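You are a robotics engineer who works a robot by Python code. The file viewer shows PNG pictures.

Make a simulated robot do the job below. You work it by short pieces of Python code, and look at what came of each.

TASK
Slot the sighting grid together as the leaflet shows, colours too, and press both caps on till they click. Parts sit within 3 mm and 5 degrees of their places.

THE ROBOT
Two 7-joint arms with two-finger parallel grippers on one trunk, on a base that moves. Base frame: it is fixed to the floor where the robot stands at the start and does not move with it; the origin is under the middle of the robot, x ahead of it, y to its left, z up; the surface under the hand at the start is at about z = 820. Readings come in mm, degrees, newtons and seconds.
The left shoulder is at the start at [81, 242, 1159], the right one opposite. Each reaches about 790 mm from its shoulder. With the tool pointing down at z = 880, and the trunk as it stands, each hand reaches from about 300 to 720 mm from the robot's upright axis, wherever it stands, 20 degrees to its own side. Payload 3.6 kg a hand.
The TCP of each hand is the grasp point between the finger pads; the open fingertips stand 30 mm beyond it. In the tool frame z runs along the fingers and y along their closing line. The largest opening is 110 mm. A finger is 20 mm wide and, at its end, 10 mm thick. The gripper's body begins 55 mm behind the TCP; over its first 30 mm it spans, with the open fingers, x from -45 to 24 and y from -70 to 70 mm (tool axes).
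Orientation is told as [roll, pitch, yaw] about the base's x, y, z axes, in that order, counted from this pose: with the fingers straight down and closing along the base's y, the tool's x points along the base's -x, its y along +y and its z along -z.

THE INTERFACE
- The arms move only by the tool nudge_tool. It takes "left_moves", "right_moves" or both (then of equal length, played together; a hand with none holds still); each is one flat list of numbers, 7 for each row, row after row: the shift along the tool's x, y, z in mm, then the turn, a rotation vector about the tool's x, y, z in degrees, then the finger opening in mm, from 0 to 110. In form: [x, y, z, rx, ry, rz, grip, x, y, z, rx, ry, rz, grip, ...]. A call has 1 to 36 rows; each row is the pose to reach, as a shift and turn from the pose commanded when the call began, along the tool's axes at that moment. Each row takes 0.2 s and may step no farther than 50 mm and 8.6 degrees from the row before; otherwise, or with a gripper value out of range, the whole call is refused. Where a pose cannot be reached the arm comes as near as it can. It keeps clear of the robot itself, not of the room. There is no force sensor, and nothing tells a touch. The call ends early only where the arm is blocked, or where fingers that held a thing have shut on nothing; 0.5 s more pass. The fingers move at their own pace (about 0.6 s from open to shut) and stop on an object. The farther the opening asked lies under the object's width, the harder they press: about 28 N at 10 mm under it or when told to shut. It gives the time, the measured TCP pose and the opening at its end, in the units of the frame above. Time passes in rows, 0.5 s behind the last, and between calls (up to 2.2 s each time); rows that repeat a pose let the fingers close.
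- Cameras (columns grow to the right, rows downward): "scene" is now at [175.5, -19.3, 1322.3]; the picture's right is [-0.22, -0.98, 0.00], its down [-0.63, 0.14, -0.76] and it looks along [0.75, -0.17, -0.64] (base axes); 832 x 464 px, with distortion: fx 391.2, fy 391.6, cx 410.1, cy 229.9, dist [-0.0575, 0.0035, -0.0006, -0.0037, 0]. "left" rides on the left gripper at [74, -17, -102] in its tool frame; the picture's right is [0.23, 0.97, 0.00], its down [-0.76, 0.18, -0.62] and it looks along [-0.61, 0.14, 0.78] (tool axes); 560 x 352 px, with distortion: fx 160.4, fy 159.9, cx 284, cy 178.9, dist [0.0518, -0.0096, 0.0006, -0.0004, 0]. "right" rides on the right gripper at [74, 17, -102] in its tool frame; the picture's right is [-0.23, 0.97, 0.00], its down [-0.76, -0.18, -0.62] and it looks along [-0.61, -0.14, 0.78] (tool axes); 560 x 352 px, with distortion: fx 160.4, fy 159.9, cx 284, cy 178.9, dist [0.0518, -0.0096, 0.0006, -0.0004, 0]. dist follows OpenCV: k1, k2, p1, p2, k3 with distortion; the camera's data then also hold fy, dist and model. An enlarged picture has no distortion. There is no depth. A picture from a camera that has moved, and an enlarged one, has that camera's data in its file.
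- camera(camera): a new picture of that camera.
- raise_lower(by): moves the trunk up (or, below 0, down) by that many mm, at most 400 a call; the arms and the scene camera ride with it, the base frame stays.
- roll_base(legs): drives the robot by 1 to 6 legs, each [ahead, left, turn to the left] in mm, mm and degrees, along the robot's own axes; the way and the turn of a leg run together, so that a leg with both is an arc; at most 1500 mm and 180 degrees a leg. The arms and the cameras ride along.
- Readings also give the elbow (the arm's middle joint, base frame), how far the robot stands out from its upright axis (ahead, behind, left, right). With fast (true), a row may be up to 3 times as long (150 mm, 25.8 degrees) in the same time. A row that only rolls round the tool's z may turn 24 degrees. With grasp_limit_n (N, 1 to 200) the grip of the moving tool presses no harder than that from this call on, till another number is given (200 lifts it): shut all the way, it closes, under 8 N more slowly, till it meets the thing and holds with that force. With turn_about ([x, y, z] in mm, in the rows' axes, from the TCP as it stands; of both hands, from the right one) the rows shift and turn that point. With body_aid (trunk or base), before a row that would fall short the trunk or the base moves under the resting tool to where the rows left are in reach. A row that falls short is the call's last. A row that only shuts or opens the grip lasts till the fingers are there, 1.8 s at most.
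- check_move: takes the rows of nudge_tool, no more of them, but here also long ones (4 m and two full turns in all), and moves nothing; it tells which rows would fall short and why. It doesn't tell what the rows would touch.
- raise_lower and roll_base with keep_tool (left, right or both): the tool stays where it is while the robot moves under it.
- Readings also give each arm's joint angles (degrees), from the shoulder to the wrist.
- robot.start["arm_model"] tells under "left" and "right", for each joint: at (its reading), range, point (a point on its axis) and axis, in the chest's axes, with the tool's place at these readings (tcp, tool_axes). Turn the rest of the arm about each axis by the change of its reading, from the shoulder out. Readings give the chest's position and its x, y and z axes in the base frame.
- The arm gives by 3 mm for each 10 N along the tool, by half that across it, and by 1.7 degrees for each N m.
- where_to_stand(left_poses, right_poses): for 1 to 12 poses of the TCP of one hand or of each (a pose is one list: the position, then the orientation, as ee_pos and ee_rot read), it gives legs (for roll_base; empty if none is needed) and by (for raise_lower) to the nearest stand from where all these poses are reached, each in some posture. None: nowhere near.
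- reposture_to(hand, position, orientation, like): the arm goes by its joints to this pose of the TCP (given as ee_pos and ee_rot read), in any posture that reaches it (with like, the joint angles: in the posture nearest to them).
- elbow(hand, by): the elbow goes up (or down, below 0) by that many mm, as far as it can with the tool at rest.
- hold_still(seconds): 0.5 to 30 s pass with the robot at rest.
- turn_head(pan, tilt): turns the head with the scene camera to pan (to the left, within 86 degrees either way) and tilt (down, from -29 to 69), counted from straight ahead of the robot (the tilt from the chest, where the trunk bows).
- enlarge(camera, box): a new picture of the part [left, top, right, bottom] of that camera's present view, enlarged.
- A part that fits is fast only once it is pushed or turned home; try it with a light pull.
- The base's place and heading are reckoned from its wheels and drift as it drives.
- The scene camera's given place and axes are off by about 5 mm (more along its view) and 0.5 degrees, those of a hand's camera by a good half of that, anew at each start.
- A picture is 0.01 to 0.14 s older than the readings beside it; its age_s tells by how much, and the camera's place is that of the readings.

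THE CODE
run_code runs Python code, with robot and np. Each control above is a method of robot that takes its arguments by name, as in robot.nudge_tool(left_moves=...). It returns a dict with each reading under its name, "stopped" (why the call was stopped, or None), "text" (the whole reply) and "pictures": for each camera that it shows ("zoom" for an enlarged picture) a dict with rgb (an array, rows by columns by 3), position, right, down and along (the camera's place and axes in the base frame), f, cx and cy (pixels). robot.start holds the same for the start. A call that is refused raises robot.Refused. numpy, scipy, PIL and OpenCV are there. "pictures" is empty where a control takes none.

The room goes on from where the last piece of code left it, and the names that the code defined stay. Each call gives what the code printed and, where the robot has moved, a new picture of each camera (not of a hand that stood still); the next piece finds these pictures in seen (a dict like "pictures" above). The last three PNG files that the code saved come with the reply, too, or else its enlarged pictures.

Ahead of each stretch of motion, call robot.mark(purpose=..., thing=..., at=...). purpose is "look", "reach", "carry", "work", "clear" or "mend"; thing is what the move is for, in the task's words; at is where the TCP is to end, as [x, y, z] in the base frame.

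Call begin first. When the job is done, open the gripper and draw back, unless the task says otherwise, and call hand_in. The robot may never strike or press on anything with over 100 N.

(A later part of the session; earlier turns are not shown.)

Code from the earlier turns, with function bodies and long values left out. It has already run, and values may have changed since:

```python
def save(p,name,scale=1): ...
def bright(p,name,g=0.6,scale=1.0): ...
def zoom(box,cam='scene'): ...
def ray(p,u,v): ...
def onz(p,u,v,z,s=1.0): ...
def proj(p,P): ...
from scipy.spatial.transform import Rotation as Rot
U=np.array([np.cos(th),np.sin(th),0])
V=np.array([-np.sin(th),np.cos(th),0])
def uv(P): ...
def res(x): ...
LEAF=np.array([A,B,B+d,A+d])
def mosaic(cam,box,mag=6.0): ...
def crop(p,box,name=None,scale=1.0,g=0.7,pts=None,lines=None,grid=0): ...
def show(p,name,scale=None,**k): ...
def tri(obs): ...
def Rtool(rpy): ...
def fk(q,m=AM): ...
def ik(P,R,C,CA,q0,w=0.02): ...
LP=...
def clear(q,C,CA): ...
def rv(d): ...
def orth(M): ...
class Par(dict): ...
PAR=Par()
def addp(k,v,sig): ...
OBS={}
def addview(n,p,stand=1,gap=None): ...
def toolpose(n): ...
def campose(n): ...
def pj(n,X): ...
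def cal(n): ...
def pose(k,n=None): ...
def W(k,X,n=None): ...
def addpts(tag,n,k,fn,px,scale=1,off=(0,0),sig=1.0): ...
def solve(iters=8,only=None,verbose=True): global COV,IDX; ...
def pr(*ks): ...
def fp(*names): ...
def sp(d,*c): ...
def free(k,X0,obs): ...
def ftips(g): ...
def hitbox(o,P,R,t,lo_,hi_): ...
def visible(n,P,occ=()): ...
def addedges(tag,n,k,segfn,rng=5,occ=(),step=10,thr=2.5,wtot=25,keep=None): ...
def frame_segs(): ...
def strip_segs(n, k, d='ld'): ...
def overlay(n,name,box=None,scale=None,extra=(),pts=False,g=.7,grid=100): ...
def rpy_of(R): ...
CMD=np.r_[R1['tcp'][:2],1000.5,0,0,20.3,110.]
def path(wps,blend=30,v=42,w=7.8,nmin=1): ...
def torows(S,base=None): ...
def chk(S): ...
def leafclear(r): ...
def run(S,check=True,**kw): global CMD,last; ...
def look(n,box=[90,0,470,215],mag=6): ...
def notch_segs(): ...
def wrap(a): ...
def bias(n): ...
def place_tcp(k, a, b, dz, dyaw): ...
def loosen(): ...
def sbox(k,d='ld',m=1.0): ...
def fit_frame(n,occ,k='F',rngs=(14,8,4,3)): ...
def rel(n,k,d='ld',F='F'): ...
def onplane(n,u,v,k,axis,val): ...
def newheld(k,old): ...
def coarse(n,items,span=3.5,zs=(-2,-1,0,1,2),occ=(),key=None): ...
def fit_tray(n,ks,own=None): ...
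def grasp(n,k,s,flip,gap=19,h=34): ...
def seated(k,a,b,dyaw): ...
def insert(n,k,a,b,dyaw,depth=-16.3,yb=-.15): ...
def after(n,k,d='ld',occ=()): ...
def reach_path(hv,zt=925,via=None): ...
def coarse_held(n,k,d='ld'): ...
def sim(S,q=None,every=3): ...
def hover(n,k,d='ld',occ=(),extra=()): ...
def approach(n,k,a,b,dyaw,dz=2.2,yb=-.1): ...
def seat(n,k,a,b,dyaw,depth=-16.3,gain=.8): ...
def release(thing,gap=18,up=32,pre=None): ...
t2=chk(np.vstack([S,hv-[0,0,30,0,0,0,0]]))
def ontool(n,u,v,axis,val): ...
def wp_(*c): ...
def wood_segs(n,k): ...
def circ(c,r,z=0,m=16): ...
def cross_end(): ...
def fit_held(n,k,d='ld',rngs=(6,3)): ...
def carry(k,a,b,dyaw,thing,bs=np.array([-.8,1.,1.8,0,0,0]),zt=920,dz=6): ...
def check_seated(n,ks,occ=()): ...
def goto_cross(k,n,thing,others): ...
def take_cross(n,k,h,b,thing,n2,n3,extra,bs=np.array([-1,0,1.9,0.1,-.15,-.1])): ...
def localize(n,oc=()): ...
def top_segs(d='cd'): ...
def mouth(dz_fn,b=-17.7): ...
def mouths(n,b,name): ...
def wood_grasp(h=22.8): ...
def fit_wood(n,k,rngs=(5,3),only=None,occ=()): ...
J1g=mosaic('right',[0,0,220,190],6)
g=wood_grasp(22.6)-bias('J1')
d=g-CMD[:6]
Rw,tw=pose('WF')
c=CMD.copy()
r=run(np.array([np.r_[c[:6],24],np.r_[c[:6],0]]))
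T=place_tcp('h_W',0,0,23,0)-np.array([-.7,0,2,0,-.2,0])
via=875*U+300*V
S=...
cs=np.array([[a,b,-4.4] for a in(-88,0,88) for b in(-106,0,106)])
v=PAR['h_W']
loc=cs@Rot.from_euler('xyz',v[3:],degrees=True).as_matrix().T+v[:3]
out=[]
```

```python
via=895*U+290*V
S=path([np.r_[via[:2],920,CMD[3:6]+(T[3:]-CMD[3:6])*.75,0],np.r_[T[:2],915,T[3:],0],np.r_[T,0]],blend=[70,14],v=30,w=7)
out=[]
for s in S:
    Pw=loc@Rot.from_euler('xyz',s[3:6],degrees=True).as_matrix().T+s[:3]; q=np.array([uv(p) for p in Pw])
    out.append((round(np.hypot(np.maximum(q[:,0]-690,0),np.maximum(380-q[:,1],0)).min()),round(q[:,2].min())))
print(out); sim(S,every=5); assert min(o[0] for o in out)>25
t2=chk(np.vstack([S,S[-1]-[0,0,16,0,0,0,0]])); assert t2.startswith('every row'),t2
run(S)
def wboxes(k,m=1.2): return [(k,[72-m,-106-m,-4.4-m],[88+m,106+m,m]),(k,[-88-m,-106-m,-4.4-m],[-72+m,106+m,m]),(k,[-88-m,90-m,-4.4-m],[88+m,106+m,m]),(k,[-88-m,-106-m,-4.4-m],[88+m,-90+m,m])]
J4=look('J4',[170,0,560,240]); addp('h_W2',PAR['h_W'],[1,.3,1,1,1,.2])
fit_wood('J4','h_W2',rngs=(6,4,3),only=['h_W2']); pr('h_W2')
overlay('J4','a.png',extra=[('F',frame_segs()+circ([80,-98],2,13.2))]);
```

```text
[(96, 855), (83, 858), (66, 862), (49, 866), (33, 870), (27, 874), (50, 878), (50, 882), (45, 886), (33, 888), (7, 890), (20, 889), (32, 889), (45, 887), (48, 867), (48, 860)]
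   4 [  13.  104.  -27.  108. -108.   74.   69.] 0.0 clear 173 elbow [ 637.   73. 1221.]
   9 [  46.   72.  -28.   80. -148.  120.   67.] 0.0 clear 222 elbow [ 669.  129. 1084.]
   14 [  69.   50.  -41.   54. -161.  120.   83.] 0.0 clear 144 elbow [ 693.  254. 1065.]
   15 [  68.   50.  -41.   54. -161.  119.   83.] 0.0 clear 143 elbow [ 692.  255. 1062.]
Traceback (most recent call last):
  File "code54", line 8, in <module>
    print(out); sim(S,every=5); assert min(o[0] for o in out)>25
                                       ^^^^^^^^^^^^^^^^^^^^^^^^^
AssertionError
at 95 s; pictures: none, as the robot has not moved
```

```python
tip=onz(cal('A3'),1265,437,826,.5295); print('strut foot',uv(tip),uv(onz(cal('R1'),1310,246,826,.6323)),'plate corner',uv(onz(cal('R1'),1147,131,826,.6323)))
top=LEAF[2]+(LEAF[3]-LEAF[2])*(uv(tip)[1]-uv(LEAF[2])[1])/418
OB=np.vstack([LP,np.linspace(tip,top,40),np.linspace(tip,tip+[0,0,200],30)])
cs=np.vstack([np.linspace(a,b,12) for a,b in [([-88,-106,-4],[-88,106,-4]),([-88,106,-4],[88,106,-4]),([88,106,-4],[88,-106,-4])]]); loc=cs@Rot.from_euler('xyz',v[3:],degrees=True).as_matrix().T+v[:3]
out=[round(np.linalg.norm((loc@Rot.from_euler('xyz',s[3:6],degrees=True).as_matrix().T+s[:3])[:,None]-OB[None],axis=2).min()) for s in S]; print(out); assert min(out)>40
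t2=chk(np.vstack([S,S[-1]-[0,0,16,0,0,0,0]])); assert t2.startswith('every row'),t2
run(S)
def wboxes(k,m=1.2): return [(k,[72-m,-106-m,-4.4-m],[88+m,106+m,m]),(k,[-88-m,-106-m,-4.4-m],[-72+m,106+m,m]),(k,[-88-m,90-m,-4.4-m],[88+m,106+m,m]),(k,[-88-m,-106-m,-4.4-m],[88+m,-90+m,m])]
J4=look('J4',[170,0,560,240]); addp('h_W2',PAR['h_W'],[1,.3,1,1,1,.2])
fit_wood('J4','h_W2',rngs=(6,4,3),only=['h_W2']); pr('h_W2')
overlay('J4','a.png',extra=[('F',frame_segs()+circ([80,-98],2,13.2))]);
```

```text
strut foot [678.46 460.78 826.  ] [677.26 460.62 826.  ] plate corner [693.7 378.4 826. ]
[116, 112, 112, 119, 114, 104, 104, 113, 113, 99, 69, 38, 48, 67, 70, 70]
Traceback (most recent call last):
  File "code55", line 6, in <module>
    out=[round(np.linalg.norm((loc@Rot.from_euler('xyz',s[3:6],degrees=True).as_matrix().T+s[:3])[:,None]-OB[None],axis=2).min()) for s in S]; print(out); assert min(out)>40
                                                                                                                                                                  ^^^^^^^^^^^
AssertionError
at 95 s; pictures: none, as the robot has not moved
```

```python
t2=chk(np.vstack([S,S[-1]-[0,0,16,0,0,0,0]])); assert t2.startswith('every row'),t2
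run(S)
def wboxes(k,m=1.2): return [(k,[72-m,-106-m,-4.4-m],[88+m,106+m,m]),(k,[-88-m,-106-m,-4.4-m],[-72+m,106+m,m]),(k,[-88-m,90-m,-4.4-m],[88+m,106+m,m]),(k,[-88-m,-106-m,-4.4-m],[88+m,-90+m,m])]
J4=look('J4',[170,0,560,240]); addp('h_W2',PAR['h_W'],[1,.3,1,1,1,.2])
fit_wood('J4','h_W2',rngs=(6,4,3),only=['h_W2']); pr('h_W2')
overlay('J4','a.png',extra=[('F',frame_segs()+circ([80,-98],2,13.2))]);
```

```text
rows 16 t 98.3 stopped None pos [1016.1, -51.8, 887.5] err [0.25 0.98 0.67] [0.37 0.28 0.19] gap 15.0
   q [-65.1, 132.3, 33.9, 53.7, -73.1, 74.8, 100.0] elbow [ 705.  277. 1193.] leaflet 167 base [308.6, 244.4, 20.2] chest [368.5, 267.5, 1161.7]
J4 tcp [1014.42  -51.87  888.11] err [-1.43  0.91  1.28] [0.25 0.22 0.31]
{('J4', 'h_W2e'): (362, 0.9)}
h_W2 [ 27.38  80.01 -21.67   0.4   -0.44 -89.87] +- [0.02 0.08 0.16 0.07 0.14 0.02]
a.png [0, 0, 2255, 1396] 0.6208
at 98 s; pictures: scene, right, a.png
```

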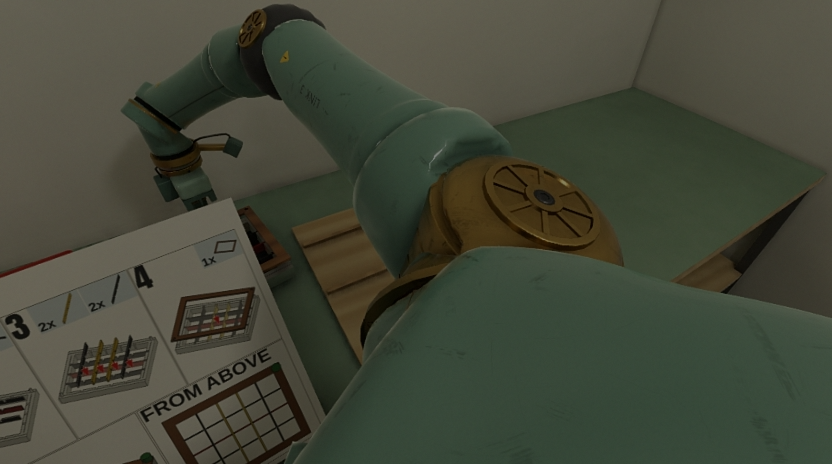

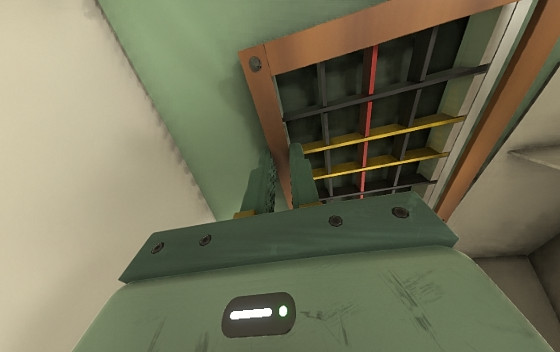

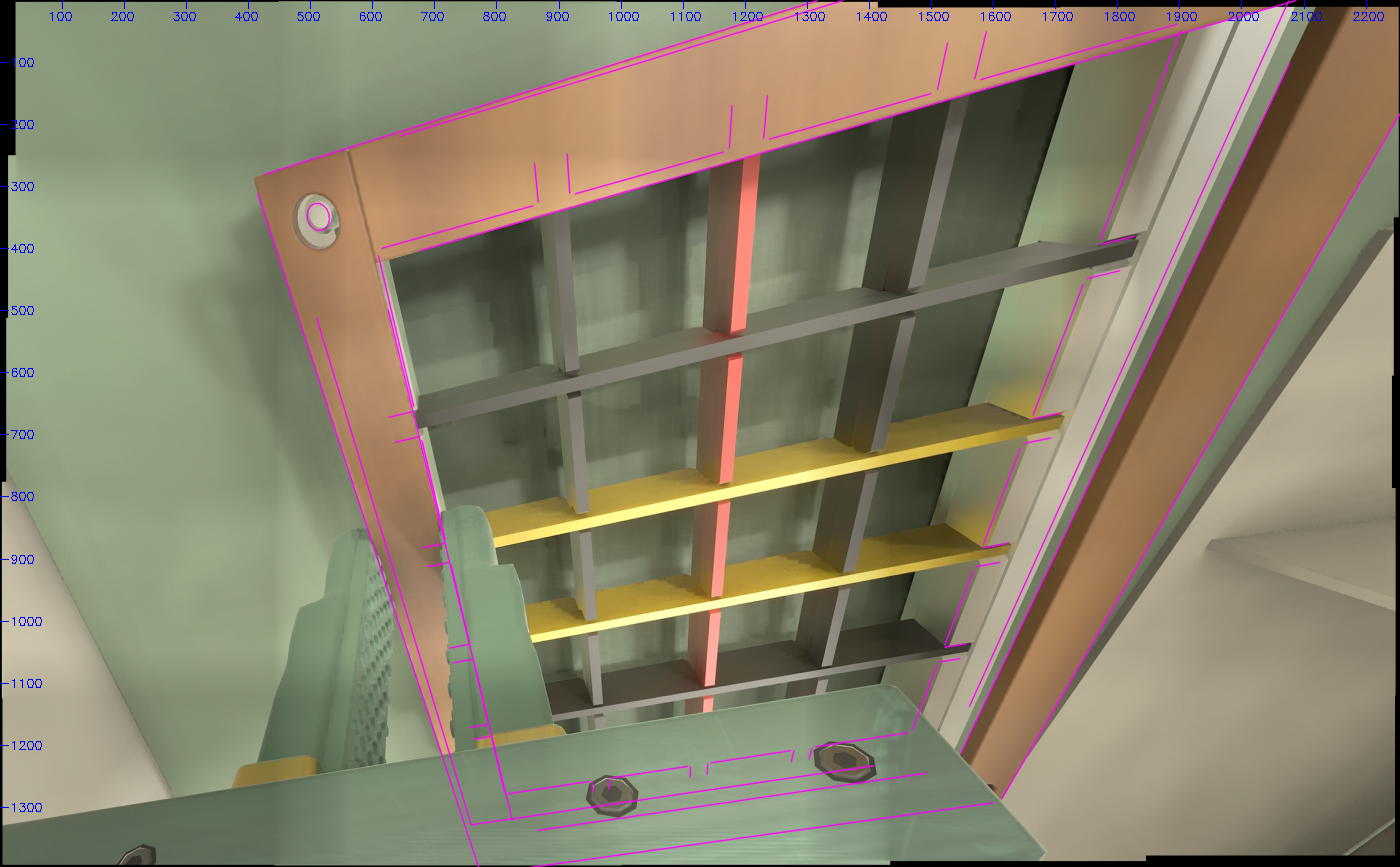

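```python
def pin_top(): return circ([80,-98],2,13.1,8)
def fit_under(n,k):
    oc=wboxes(k); coarse(n,[('F',frame_segs())],occ=oc,span=2.5,zs=(-1.5,-1,-.5,0,.5,1,1.5))
    for rng in(5,3,3):
        addedges('Fe',n,'F',frame_segs,rng,occ=oc); addedges('pin',n,'F',pin_top,rng+2,step=3,thr=1.5,wtot=8); solve(only=['n_'+n],verbose=[n])
    RF,tF=pose('F'); e=(W(k,[[80,-98,-4.3],[-80,98,-4.3],[-80,-98,-4.3],[80,98,-4.3]],n)-tF)@RF; print('holes/corners (bottom)\n',e); pr('n_'+n); print('bias',bias(n))
    print('tips',((W('tool',[[0,0,30]],n)-tF)@RF))
    overlay(n,'a.png'); overlay(n,'b.png',[430,270,620,440],5,extra=[(k,circ([80,-98],4.1)+circ([80,-98],4.1,-4.3))])
fit_under('J4','h_W2')
```

```text
coarse (np.float64(3.340801528155663), array([ 0.75,  0.75, -1.  ]))
{('J4', 'h_W2e'): (362, 0.9), ('J4', 'Fe'): (206, 0.58), ('J4', 'pin'): (12, 5.56)}
{('J4', 'h_W2e'): (362, 0.9), ('J4', 'Fe'): (207, 0.69), ('J4', 'pin'): (11, 4.25)}
{('J4', 'h_W2e'): (362, 0.9), ('J4', 'Fe'): (207, 0.92), ('J4', 'pin'): (12, 4.0)}
holes/corners (bottom)
 [[ 79.58 -96.3   18.3 ]
 [-81.7   98.64  16.24]
 [-80.42 -97.35  18.02]
 [ 78.3   99.69  16.52]]
n_J4 [ 0.77  1.26 -1.03 -0.08 -0.01  0.08] +- [0.06 0.05 0.16 0.04 0.06 0.03]
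bias [-0.66  2.17  0.25  0.21  0.29  0.39]
tips [[ 79.01 -25.97  13.21]]
a.png [0, 0, 2255, 1396] 0.6208
b.png [430, 270, 620, 440] 5
at 98 s; pictures: a.png, b.png
```

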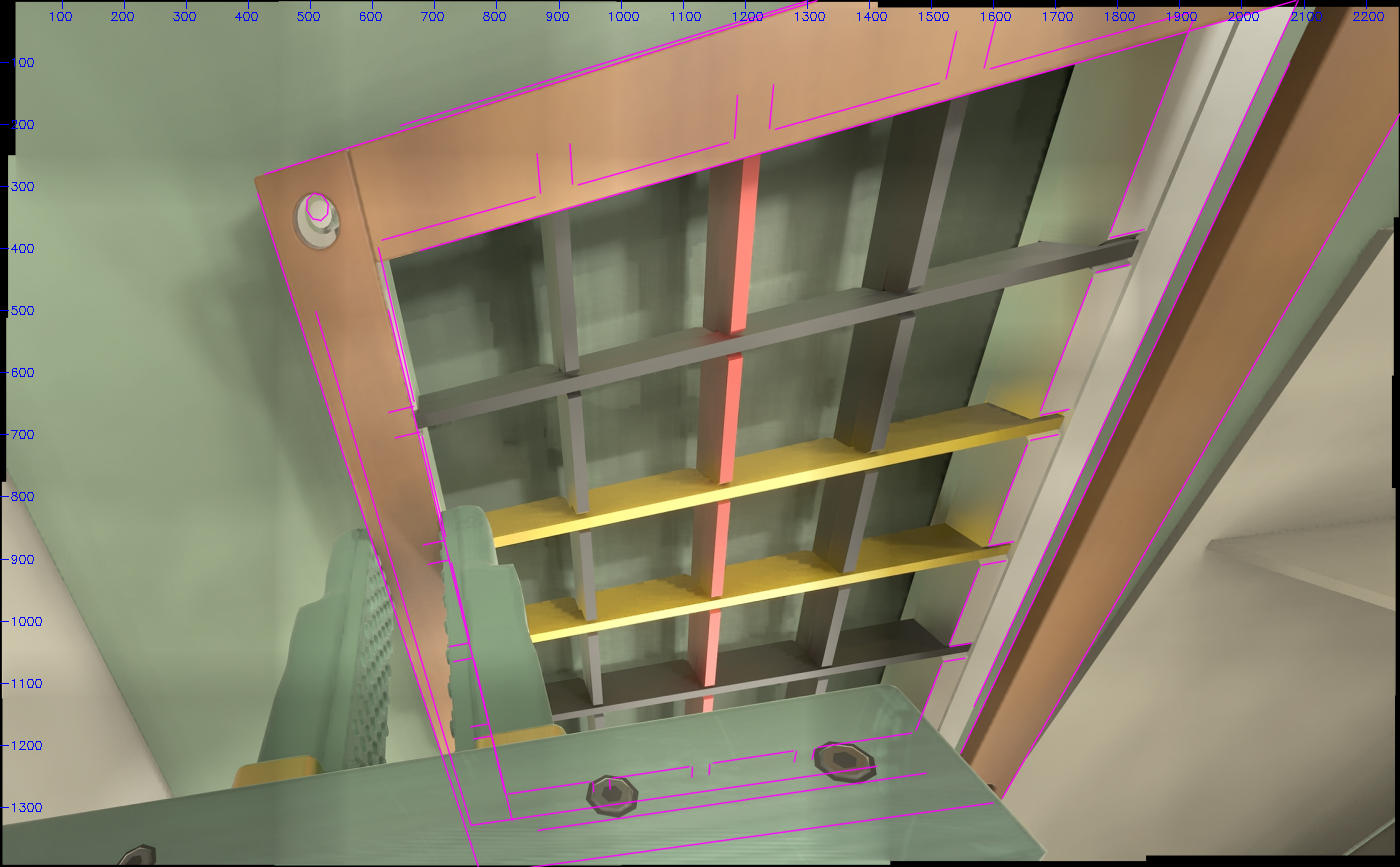

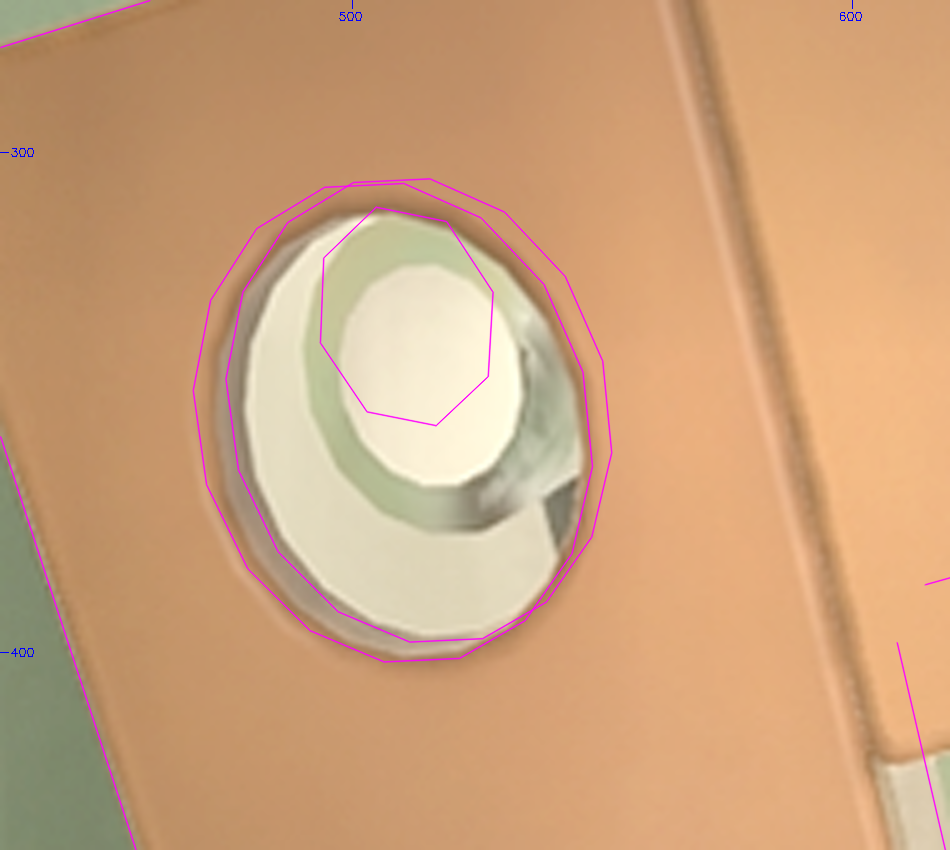

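```python
def grid_segs():
    S=[]
    for b in(53.6,17.6,-17.9,-54):
        for a0 in(-54,-18,18,54): S+=[[[a0-12,b+1.5,0],[a0+12,b+1.5,0]]]
    for a in(35.8,0,-35.95):
        for b0 in(-72,-36,0,36): S+=[[[a-1.5,b0-12,0],[a-1.5,b0+12,0]]]
    return S
def hole_segs(): return circ([80,-98],PAR['hr'][0],0,12)
addp('hr',[3.8],[.3])
def fit_under(n,k,pin=None):
    oc=wboxes(k)
    if pin is not None:
        for t in('Fe','pin','grid'): OBS.pop((n,t),None)
        PAR['n_'+n]=np.zeros(6); addpts('pinpt',n,'F',lambda:[[80,-98,13.1]],pin,sig=.7); solve(only=['n_'+n],verbose=False)
    else: coarse(n,[('F',frame_segs()+grid_segs()*2)],occ=oc,span=2.5,zs=(-1.5,-1,-.5,0,.5,1,1.5))
    for rng in(10,6,4,3) if pin is not None else (5,3,3):
        addedges('Fe',n,'F',frame_segs,rng,occ=oc); addedges('grid',n,'F',grid_segs,rng,occ=oc,wtot=6); addedges('pin',n,'F',pin_top,min(rng,4),step=3,thr=1.5,wtot=8); solve(only=['n_'+n],verbose=[n] if rng==3 else False)
    RF,tF=pose('F'); e=(W(k,[[80,-98,-4.3],[-80,98,-4.3],[-80,-98,-4.3],[80,98,-4.3]],n)-tF)@RF; print('holes/corners (bottom)\n',e); pr('n_'+n); print('bias',bias(n))
    print('tips',((W('tool',[[0,0,30]],n)-tF)@RF))
    overlay(n,'a.png'); overlay(n,'b.png',[430,270,620,440],5,extra=[(k,circ([80,-98],3.8)+circ([80,-98],3.8,-4.3))])
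fit_under('J4','h_W2',[515.8,344.6])
```

```text
{('J4', 'h_W2e'): (362, 0.9), ('J4', 'pinpt'): (2, 0.58), ('J4', 'Fe'): (205, 0.25), ('J4', 'grid'): (315, 1.6), ('J4', 'pin'): (15, 1.99)}
holes/corners (bottom)
 [[ 79.79 -97.39  18.49]
 [-80.74  98.17  17.08]
 [-80.21 -97.82  18.27]
 [ 79.26  98.61  17.31]]
n_J4 [ 0.86  0.   -0.62  0.09 -0.05 -0.14] +- [0.05 0.04 0.13 0.03 0.05 0.02]
bias [-0.57  0.92  0.67  0.23  0.12  0.18]
tips [[ 79.49 -27.04  13.62]]
a.png [0, 0, 2255, 1396] 0.6208
b.png [430, 270, 620, 440] 5
at 98 s; pictures: a.png, b.png
```

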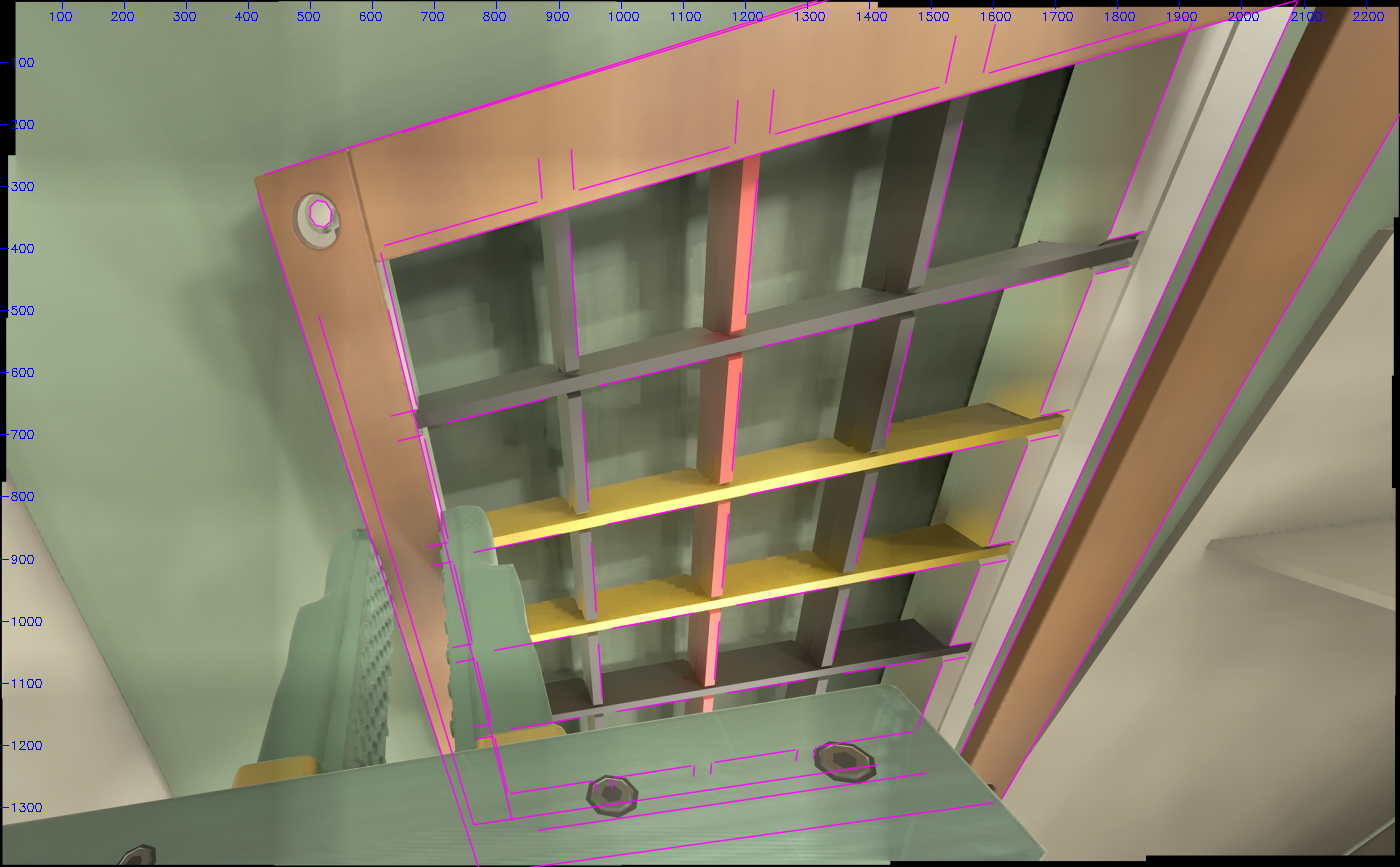

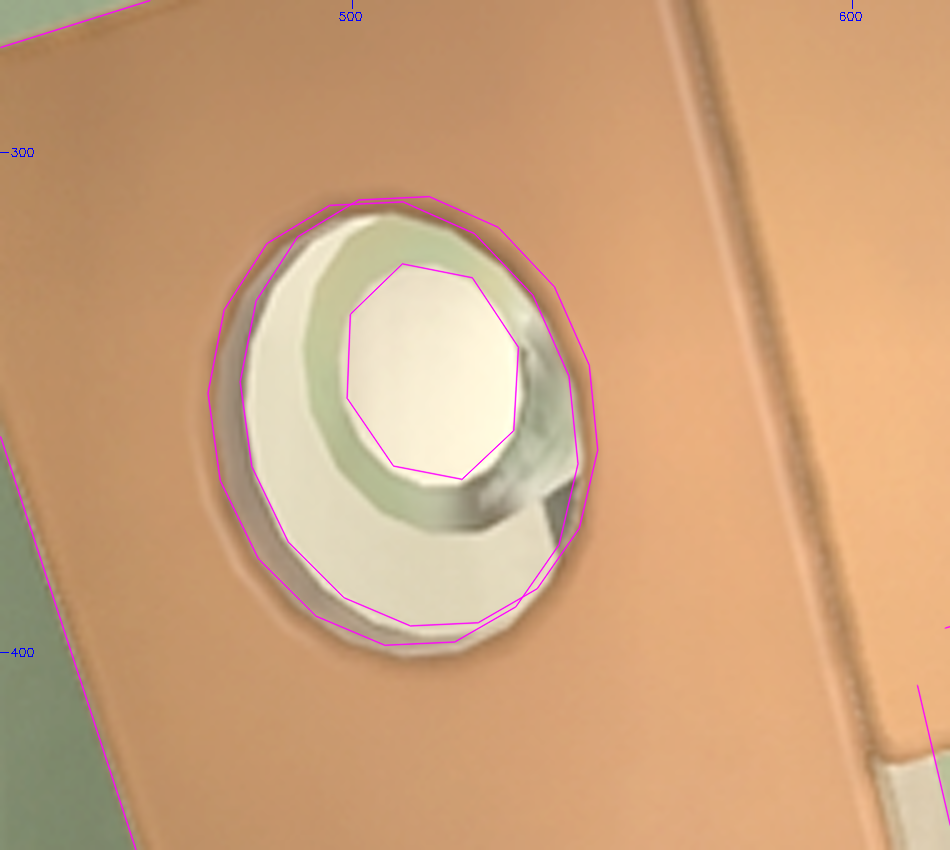

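```python
bs=bias('J4'); bs[5]*=.6
T=place_tcp('h_W2',0,-.15,9.3,0)-bs; d=T-CMD[:6]; print(d)
run(np.array([np.r_[CMD[:6]+d*np.array([a,a,s,a,a,a]),0] for a,s in((.8,.08),(1,.25),(1,.45),(1,.67),(1,.87),(1,1))]))
for t in [t for t in OBS if t[0] in('J3','J4')]: del OBS[t]
J5=look('J5',[170,0,560,240]); addp('h_W3',PAR['h_W2'],[1,.3,1,2,2,.3])
fit_wood('J5','h_W3',rngs=(6,4,3),only=['h_W3']); pr('h_W2','h_W3')
fit_under('J5','h_W3')
z=zoom([200,195,338,290]); bright(z,'c.png',scale=1.3)
```

```text
[  0.11  -1.01 -13.07   0.08  -0.35  -0.08]
rows 6 t 99.8 stopped None pos [1014.6, -53.9, 874.5] err [-1.36 -0.11  0.74] [0.09 0.12 0.18] gap 15.0
   q [-66.9, 132.1, 34.4, 53.1, -72.1, 73.1, 100.1] elbow [ 705.  275. 1188.] leaflet 163 base [308.6, 244.4, 20.2] chest [368.5, 267.4, 1161.7]
J5 tcp [1015.04  -53.7   876.22] err [-0.92  0.09  2.46] [-0.08 -0.01  0.15]
{('J5', 'h_W3e'): (363, 0.84)}
h_W2 [ 27.38  80.01 -21.67   0.4   -0.44 -89.87] +- 
h_W3 [ 27.47  79.99 -21.63   0.4   -0.46 -89.93] +- [0.02 0.08 0.16 0.06 0.14 0.02]
coarse (np.float64(3.38388222862131), array([0.25, 0.  , 0.  ]))
{('J5', 'h_W3e'): (363, 0.84), ('J5', 'Fe'): (95, 0.39), ('J5', 'grid'): (320, 1.39), ('J5', 'pin'): (16, 2.06)}
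{('J5', 'h_W3e'): (363, 0.84), ('J5', 'Fe'): (95, 0.39), ('J5', 'grid'): (320, 1.44), ('J5', 'pin'): (17, 2.14)}
holes/corners (bottom)
 [[ 80.11 -98.93   6.59]
 [-79.71  97.22   6.26]
 [-79.89 -98.78   5.78]
 [ 80.29  97.07   7.08]]
n_J5 [ 0.12  0.   -0.09  0.02  0.03 -0.04] +- [0.04 0.04 0.13 0.03 0.05 0.02]
bias [-0.8   0.1   2.36 -0.04 -0.02  0.11]
tips [[ 80.08 -28.55   2.25]]
a.png [0, 0, 2255, 1396] 0.6208
b.png [430, 270, 620, 440] 5
at 100 s; pictures: scene, right, a.png, b.png, c.png
```

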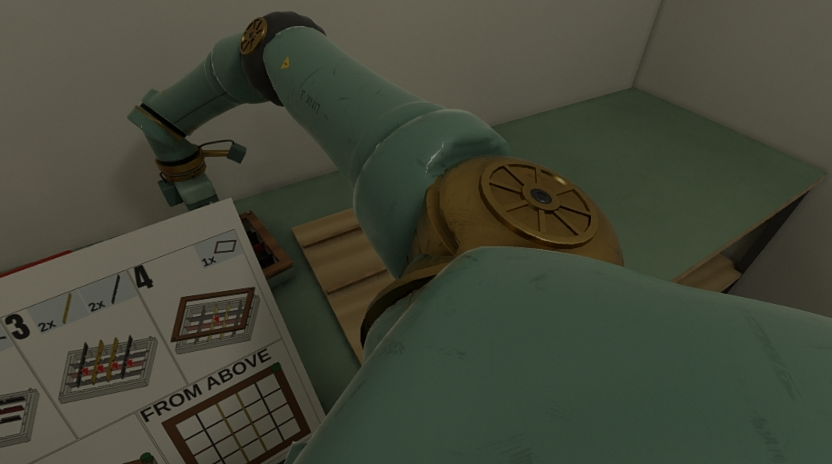

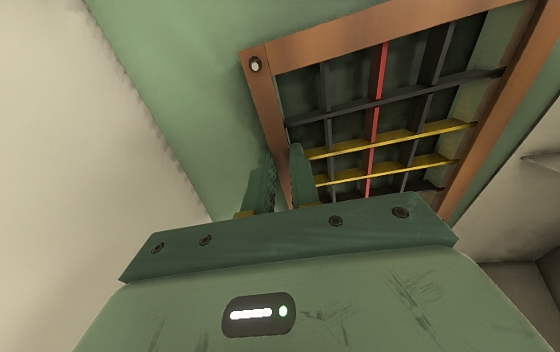

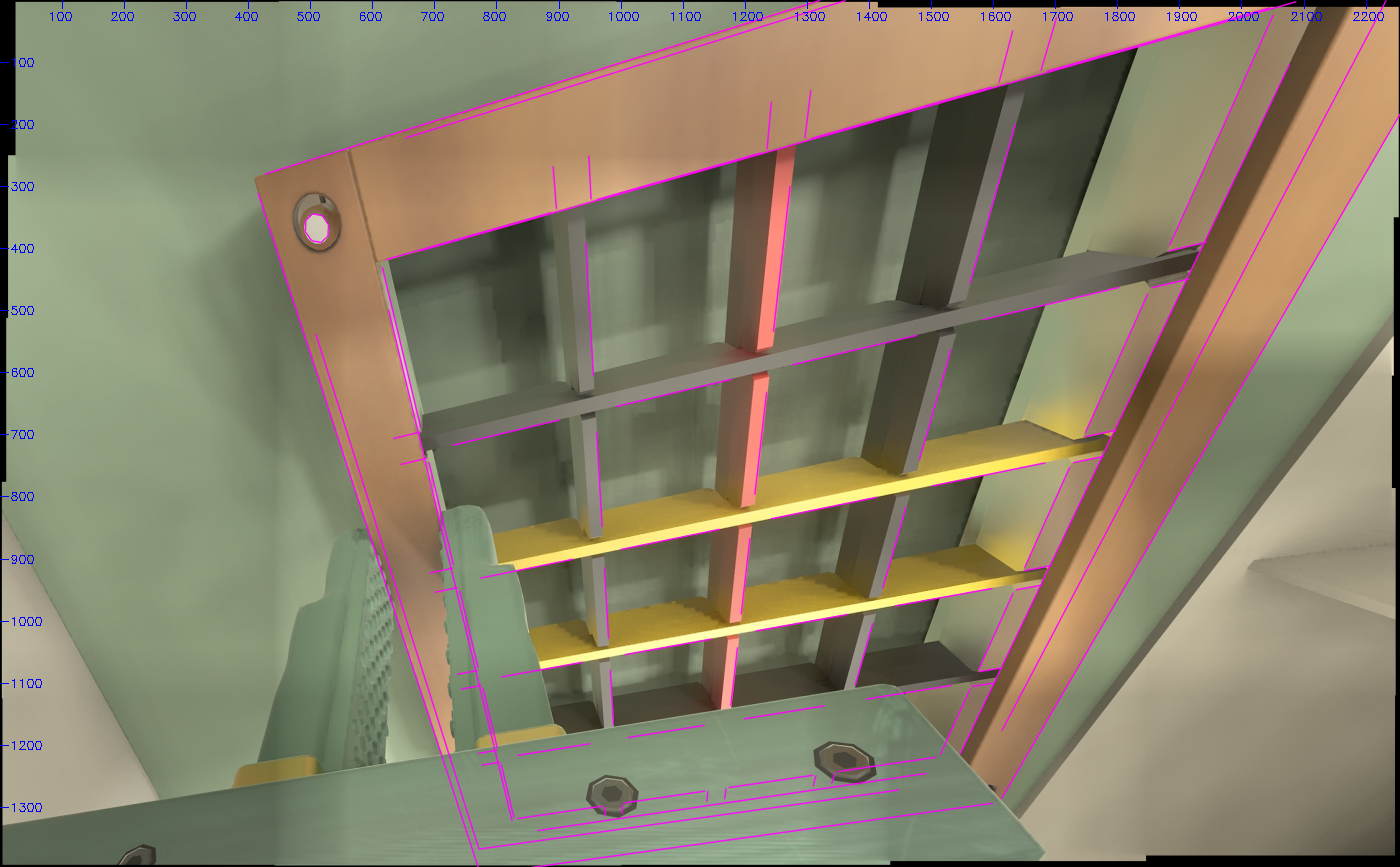

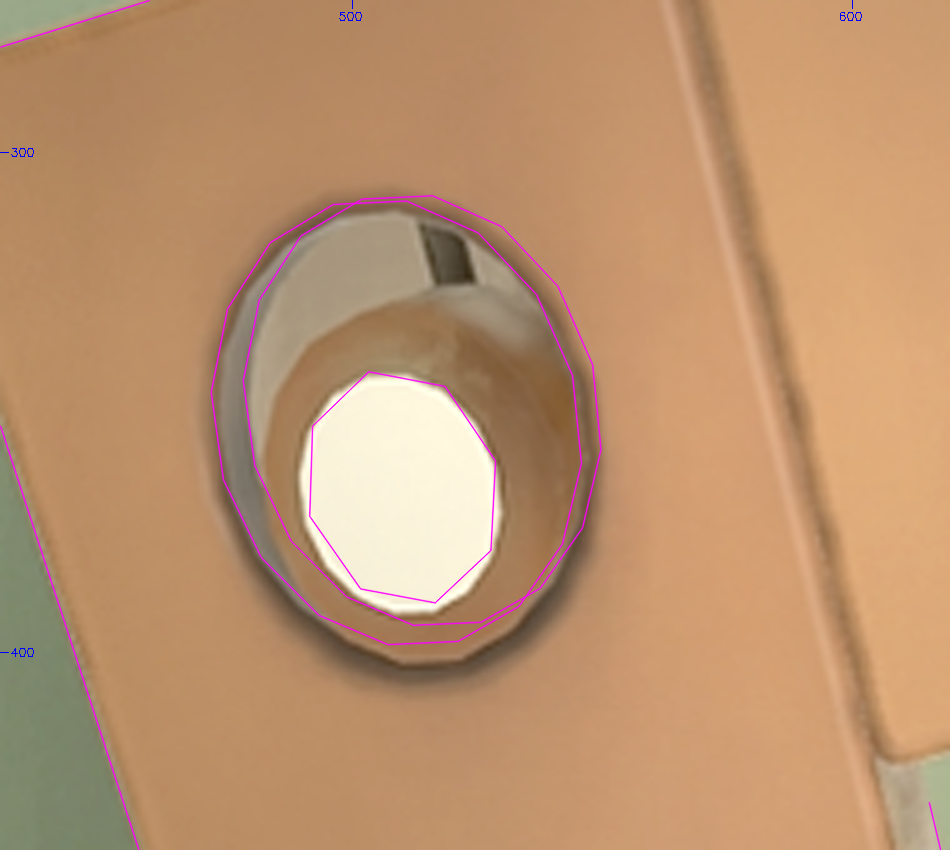

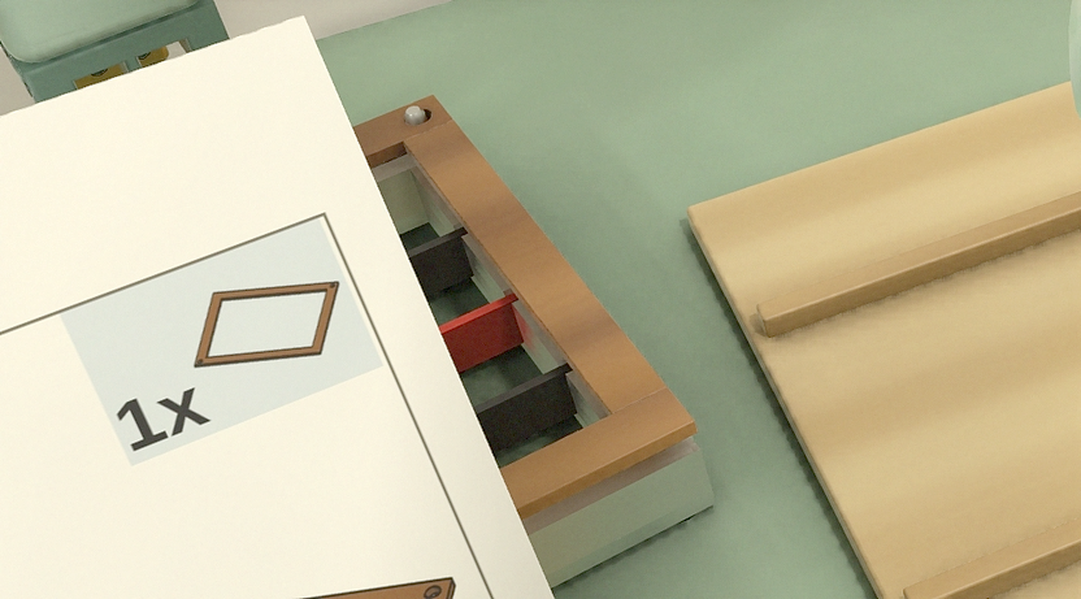

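```python
for t in [t for t in OBS if t[0]=='J5']: del OBS[t]
RF,tF=pose('F'); c=CMD.copy(); c[:3]+=RF@[0,.5,-1.9]
robot.mark(purpose='clear',thing='wooden top frame',at=(c[:3]+[0,0,30]).round(0).tolist())
run(np.array([c,np.r_[c[:6],32]]+[np.r_[c[:6],32]+[0,0,28*s,0,0,0,0] for s in(.15,.5,1)]))
J6=look('J6',[170,0,560,240]); addp('PW',np.r_[tF+[0,0,4.2],0,0,PAR['F'][2]],[1,1,3,2,2,.4])
coarse('J6',[('PW',wood_segs('J6','PW')()),('F',grid_segs())])
for rng in(6,4,3):
    addedges('grid','J6','F',grid_segs,rng,occ=wboxes('PW'),wtot=15); addedges('pin','J6','F',pin_top,rng,step=3,thr=1.5,wtot=8); solve(only=['n_J6'],verbose=False)
fit_wood('J6','PW',rngs=(8,5,3),only=['PW']); print((W('PW',[[80,-98,-4.2],[-80,98,-4.2],[-80,-98,-4.2],[80,98,-4.2]])-tF)@RF)
overlay('J6','a.png')
z=zoom([200,195,338,290]); bright(z,'c.png',scale=1.3)
addp('capd',[9,12],[1.5,3]); addp('K1',np.r_[PAR['cap1'][:2],0],[3,3,1e-3]); addp('K2',np.r_[PAR['cap2'][:2],0],[3,3,1e-3]); print(PAR['cap1'],PAR['cap2'],PAR['ztray'])
def cap_segs(n,k):
    R,t=pose(k,n); o=(campose(n)[1]-t)@R; a0=np.arctan2(o[1],o[0]); da=np.arccos(min(1,PAR['capd'][0]/np.hypot(o[0],o[1])))
    def fn():
        r,h=PAR['capd']; P=lambda a,z:[r*np.cos(a),r*np.sin(a),z]; k_=1/np.cos(np.pi/16)**.67; Q=lambda a,z:[k_*r*np.cos(a),k_*r*np.sin(a),z]
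        A=np.linspace(a0-da,a0+da,9); B=np.linspace(a0+da,a0+2*np.pi-da,9)
        return [[Q(a,0),Q(b,0)] for a,b in zip(A,A[1:])]+[[Q(a,h),Q(b,h)] for a,b in zip(B,B[1:])]+[[Q(a,h),Q(b,h)] for a,b in zip(A,A[1:])]+[[P(a,0),P(a,h)] for a in(a0-da,a0+da)]
    return fn
overlay('C1','b.png',[500,0,1100,950],1.1,extra=[(k,cap_segs('C1',k)()) for k in('K1','K2')]);
```

```text
rows 5 t 101.4 stopped None pos [1013.6, -53.8, 901.1] err [-2.53 -0.48  1.24] [0.09 0.12 0.08] gap 31.9
   q [-61.3, 132.8, 29.4, 55.3, -69.9, 74.3, 99.6] elbow [ 702.  275. 1208.] leaflet 175 base [308.6, 244.4, 20.2] chest [368.4, 267.3, 1161.6]
J6 tcp [1013.7   -52.16  900.8 ] err [-2.42  1.16  0.94] [-0.05  0.07  0.1 ]
coarse (np.float64(3.1799206808450555), array([ 1.5, -0.5,  1. ]))
{('J6', 'PWe'): (383, 1.02)}
[[ 79.45 -98.44   1.29]
 [-80.09  97.93   0.26]
 [-80.54 -98.07   0.14]
 [ 79.91  97.56   1.41]]
a.png [0, 0, 2255, 1396] 0.6208
[ 577.26 -243.55  842.3 ] [ 514.88 -316.51  841.43] [829.33]
b.png [500, 0, 1100, 950] 1.1
at 101 s; pictures: scene, right, a.png, c.png, b.png
```

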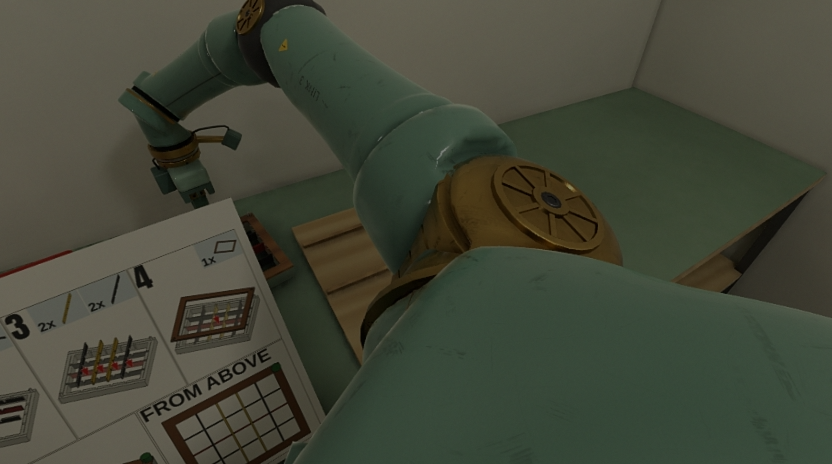

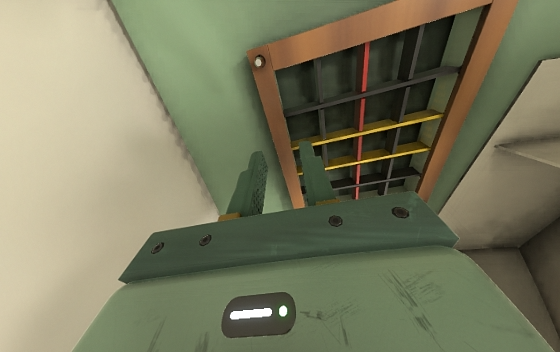

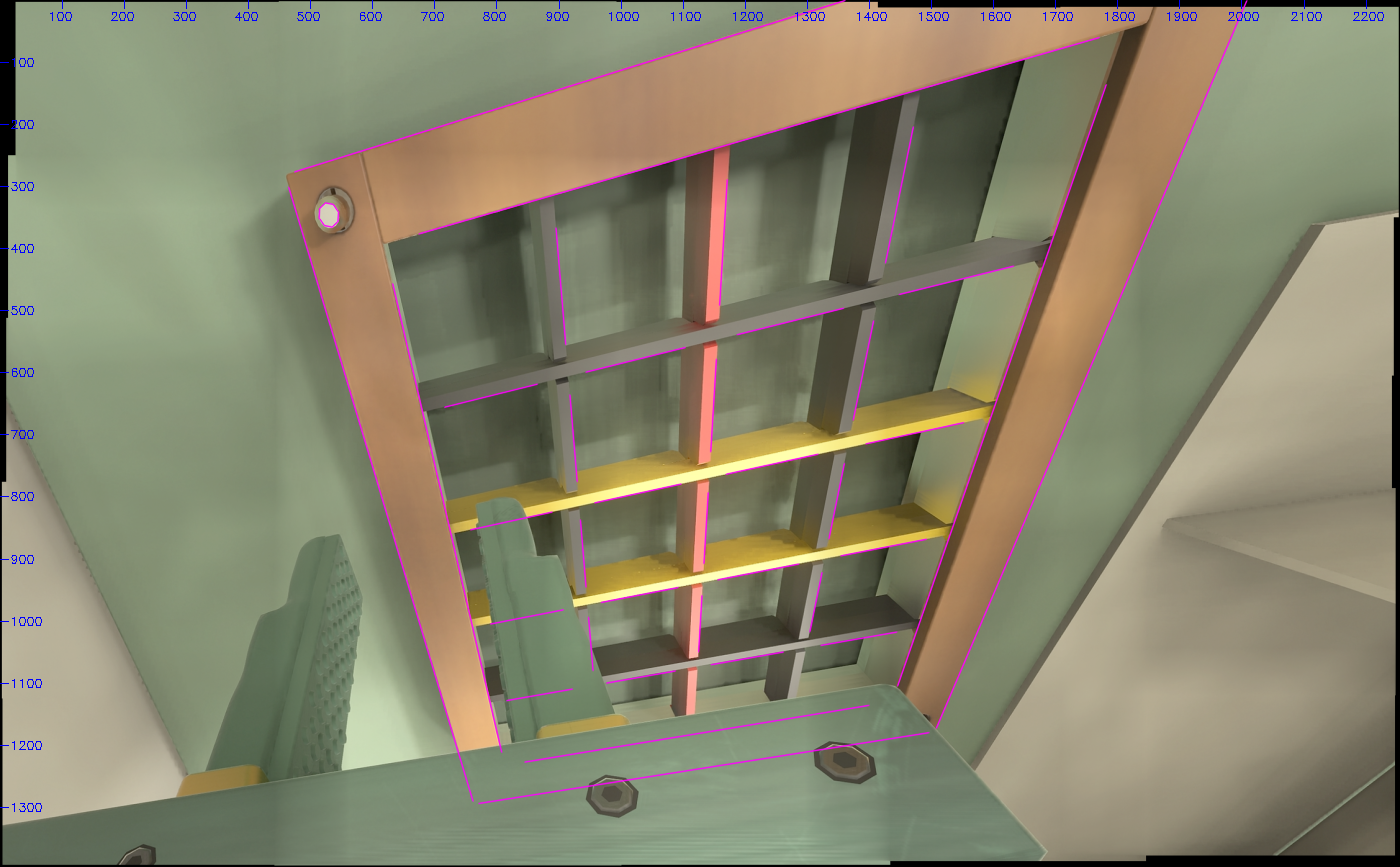

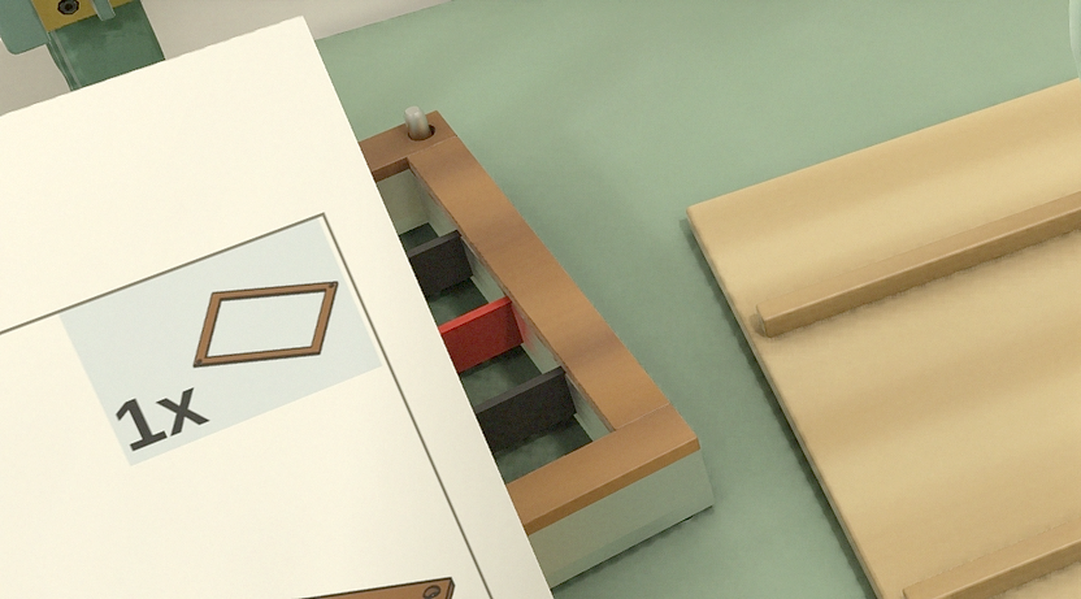

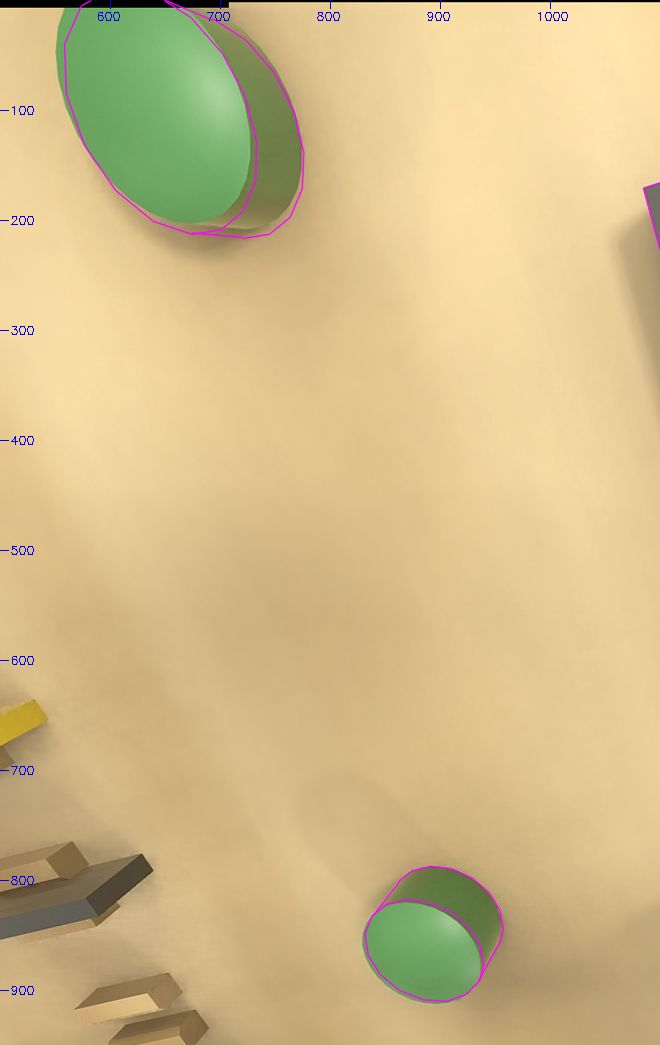

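```python
for t in [t for t in OBS if t[0]=='J6']: del OBS[t]
for rng in(9,5,3):
    for n,k in(('C1','K1'),('C1','K2'),('J1','K1'),('S0t','K1'),('S0t','K2')): addedges(k+'e',n,k,cap_segs(n,k),rng if n=='C1' else min(rng,5),step=5,wtot=10)
    solve(only=['K1','K2','capd'],verbose=rng==3)
pr('K1','K2','capd')
def goto_cap(k,n,yaw=71,via=None):
    hv=np.r_[W(k,[0,0,56])[0]+[1.2,.8,-1.8],0,0,yaw,32]
    S=reach_path(hv,zt=922,via=via); sim(S,every=6); t2=chk(np.vstack([S,hv-[0,0,26,0,0,0,0]])); assert t2.startswith('every row'),t2
    robot.mark(purpose='reach',thing='green cap',at=(hv[:3]-[0,0,22]).round(0).tolist())
    run(S); look(n,[215,70,350,200]); coarse(n,[(k,cap_segs(n,k)())],zs=(0,))
    for rng in(4,3):
        addedges(k+'e',n,k,cap_segs(n,k),rng,step=5,wtot=20); solve(only=['n_'+n],verbose=rng==3)
    pr('n_'+n); print('bias',bias(n)); overlay(n,'a.png')
goto_cap('K1','M1')
```

```text
{('C1', 'K1e'): (51, 1.39), ('C1', 'K2e'): (112, 0.66), ('J1', 'K1e'): (45, 1.01), ('S0t', 'K1e'): (26, 0.46), ('S0t', 'K2e'): (34, 0.67)}
K1 [ 577.32 -243.54   -0.  ] +- [0.05 0.04 0.  ]
K2 [ 514.34 -317.02   -0.  ] +- [0.03 0.04 0.  ]
capd [ 8.99 12.92] +- [0.02 0.05]
   5 [ -0. 113. -20. 104. -90.  66. 117.] 0.0 clear 191 elbow [ 642.  100. 1264.]
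   11 [ 34. 138. -84. 128. -78.  36. 101.] 0.0 clear 299 elbow [ 507.   43. 1354.]
   14 [ 37. 136. -98. 127. -81.  25. 100.] 0.0 clear 299 elbow [ 509.   30. 1338.]
rows 15 t 104.9 stopped None pos [577.4, -242.9, 886.4] err [-1.12 -0.16  2.87] [0. 0. 0.] gap 31.9
   q [41.3, 136.6, -99.0, 126.9, -84.1, 29.8, 99.5] elbow [ 494.   17. 1333.] leaflet 300 base [308.6, 244.4, 20.2] chest [368.2, 267.3, 1161.6]
M1 tcp [ 575.8  -242.62  887.43] err [-2.72  0.12  3.9 ] [-0.04 -0.17  0.11]
coarse (np.float64(2.838435190728942), array([1., 0., 0.]))
{('M1', 'K1e'): (56, 1.02)}
n_M1 [ 1.12  0.01 -0.18 -0.   -0.05  0.  ] +- [0.1  0.12 0.27 0.07 0.07 0.07]
bias [-1.6   0.12  3.72 -0.08 -0.18  0.11]
a.png [0, 0, 815, 769] 1.4304
at 105 s; pictures: scene, right, a.png
```

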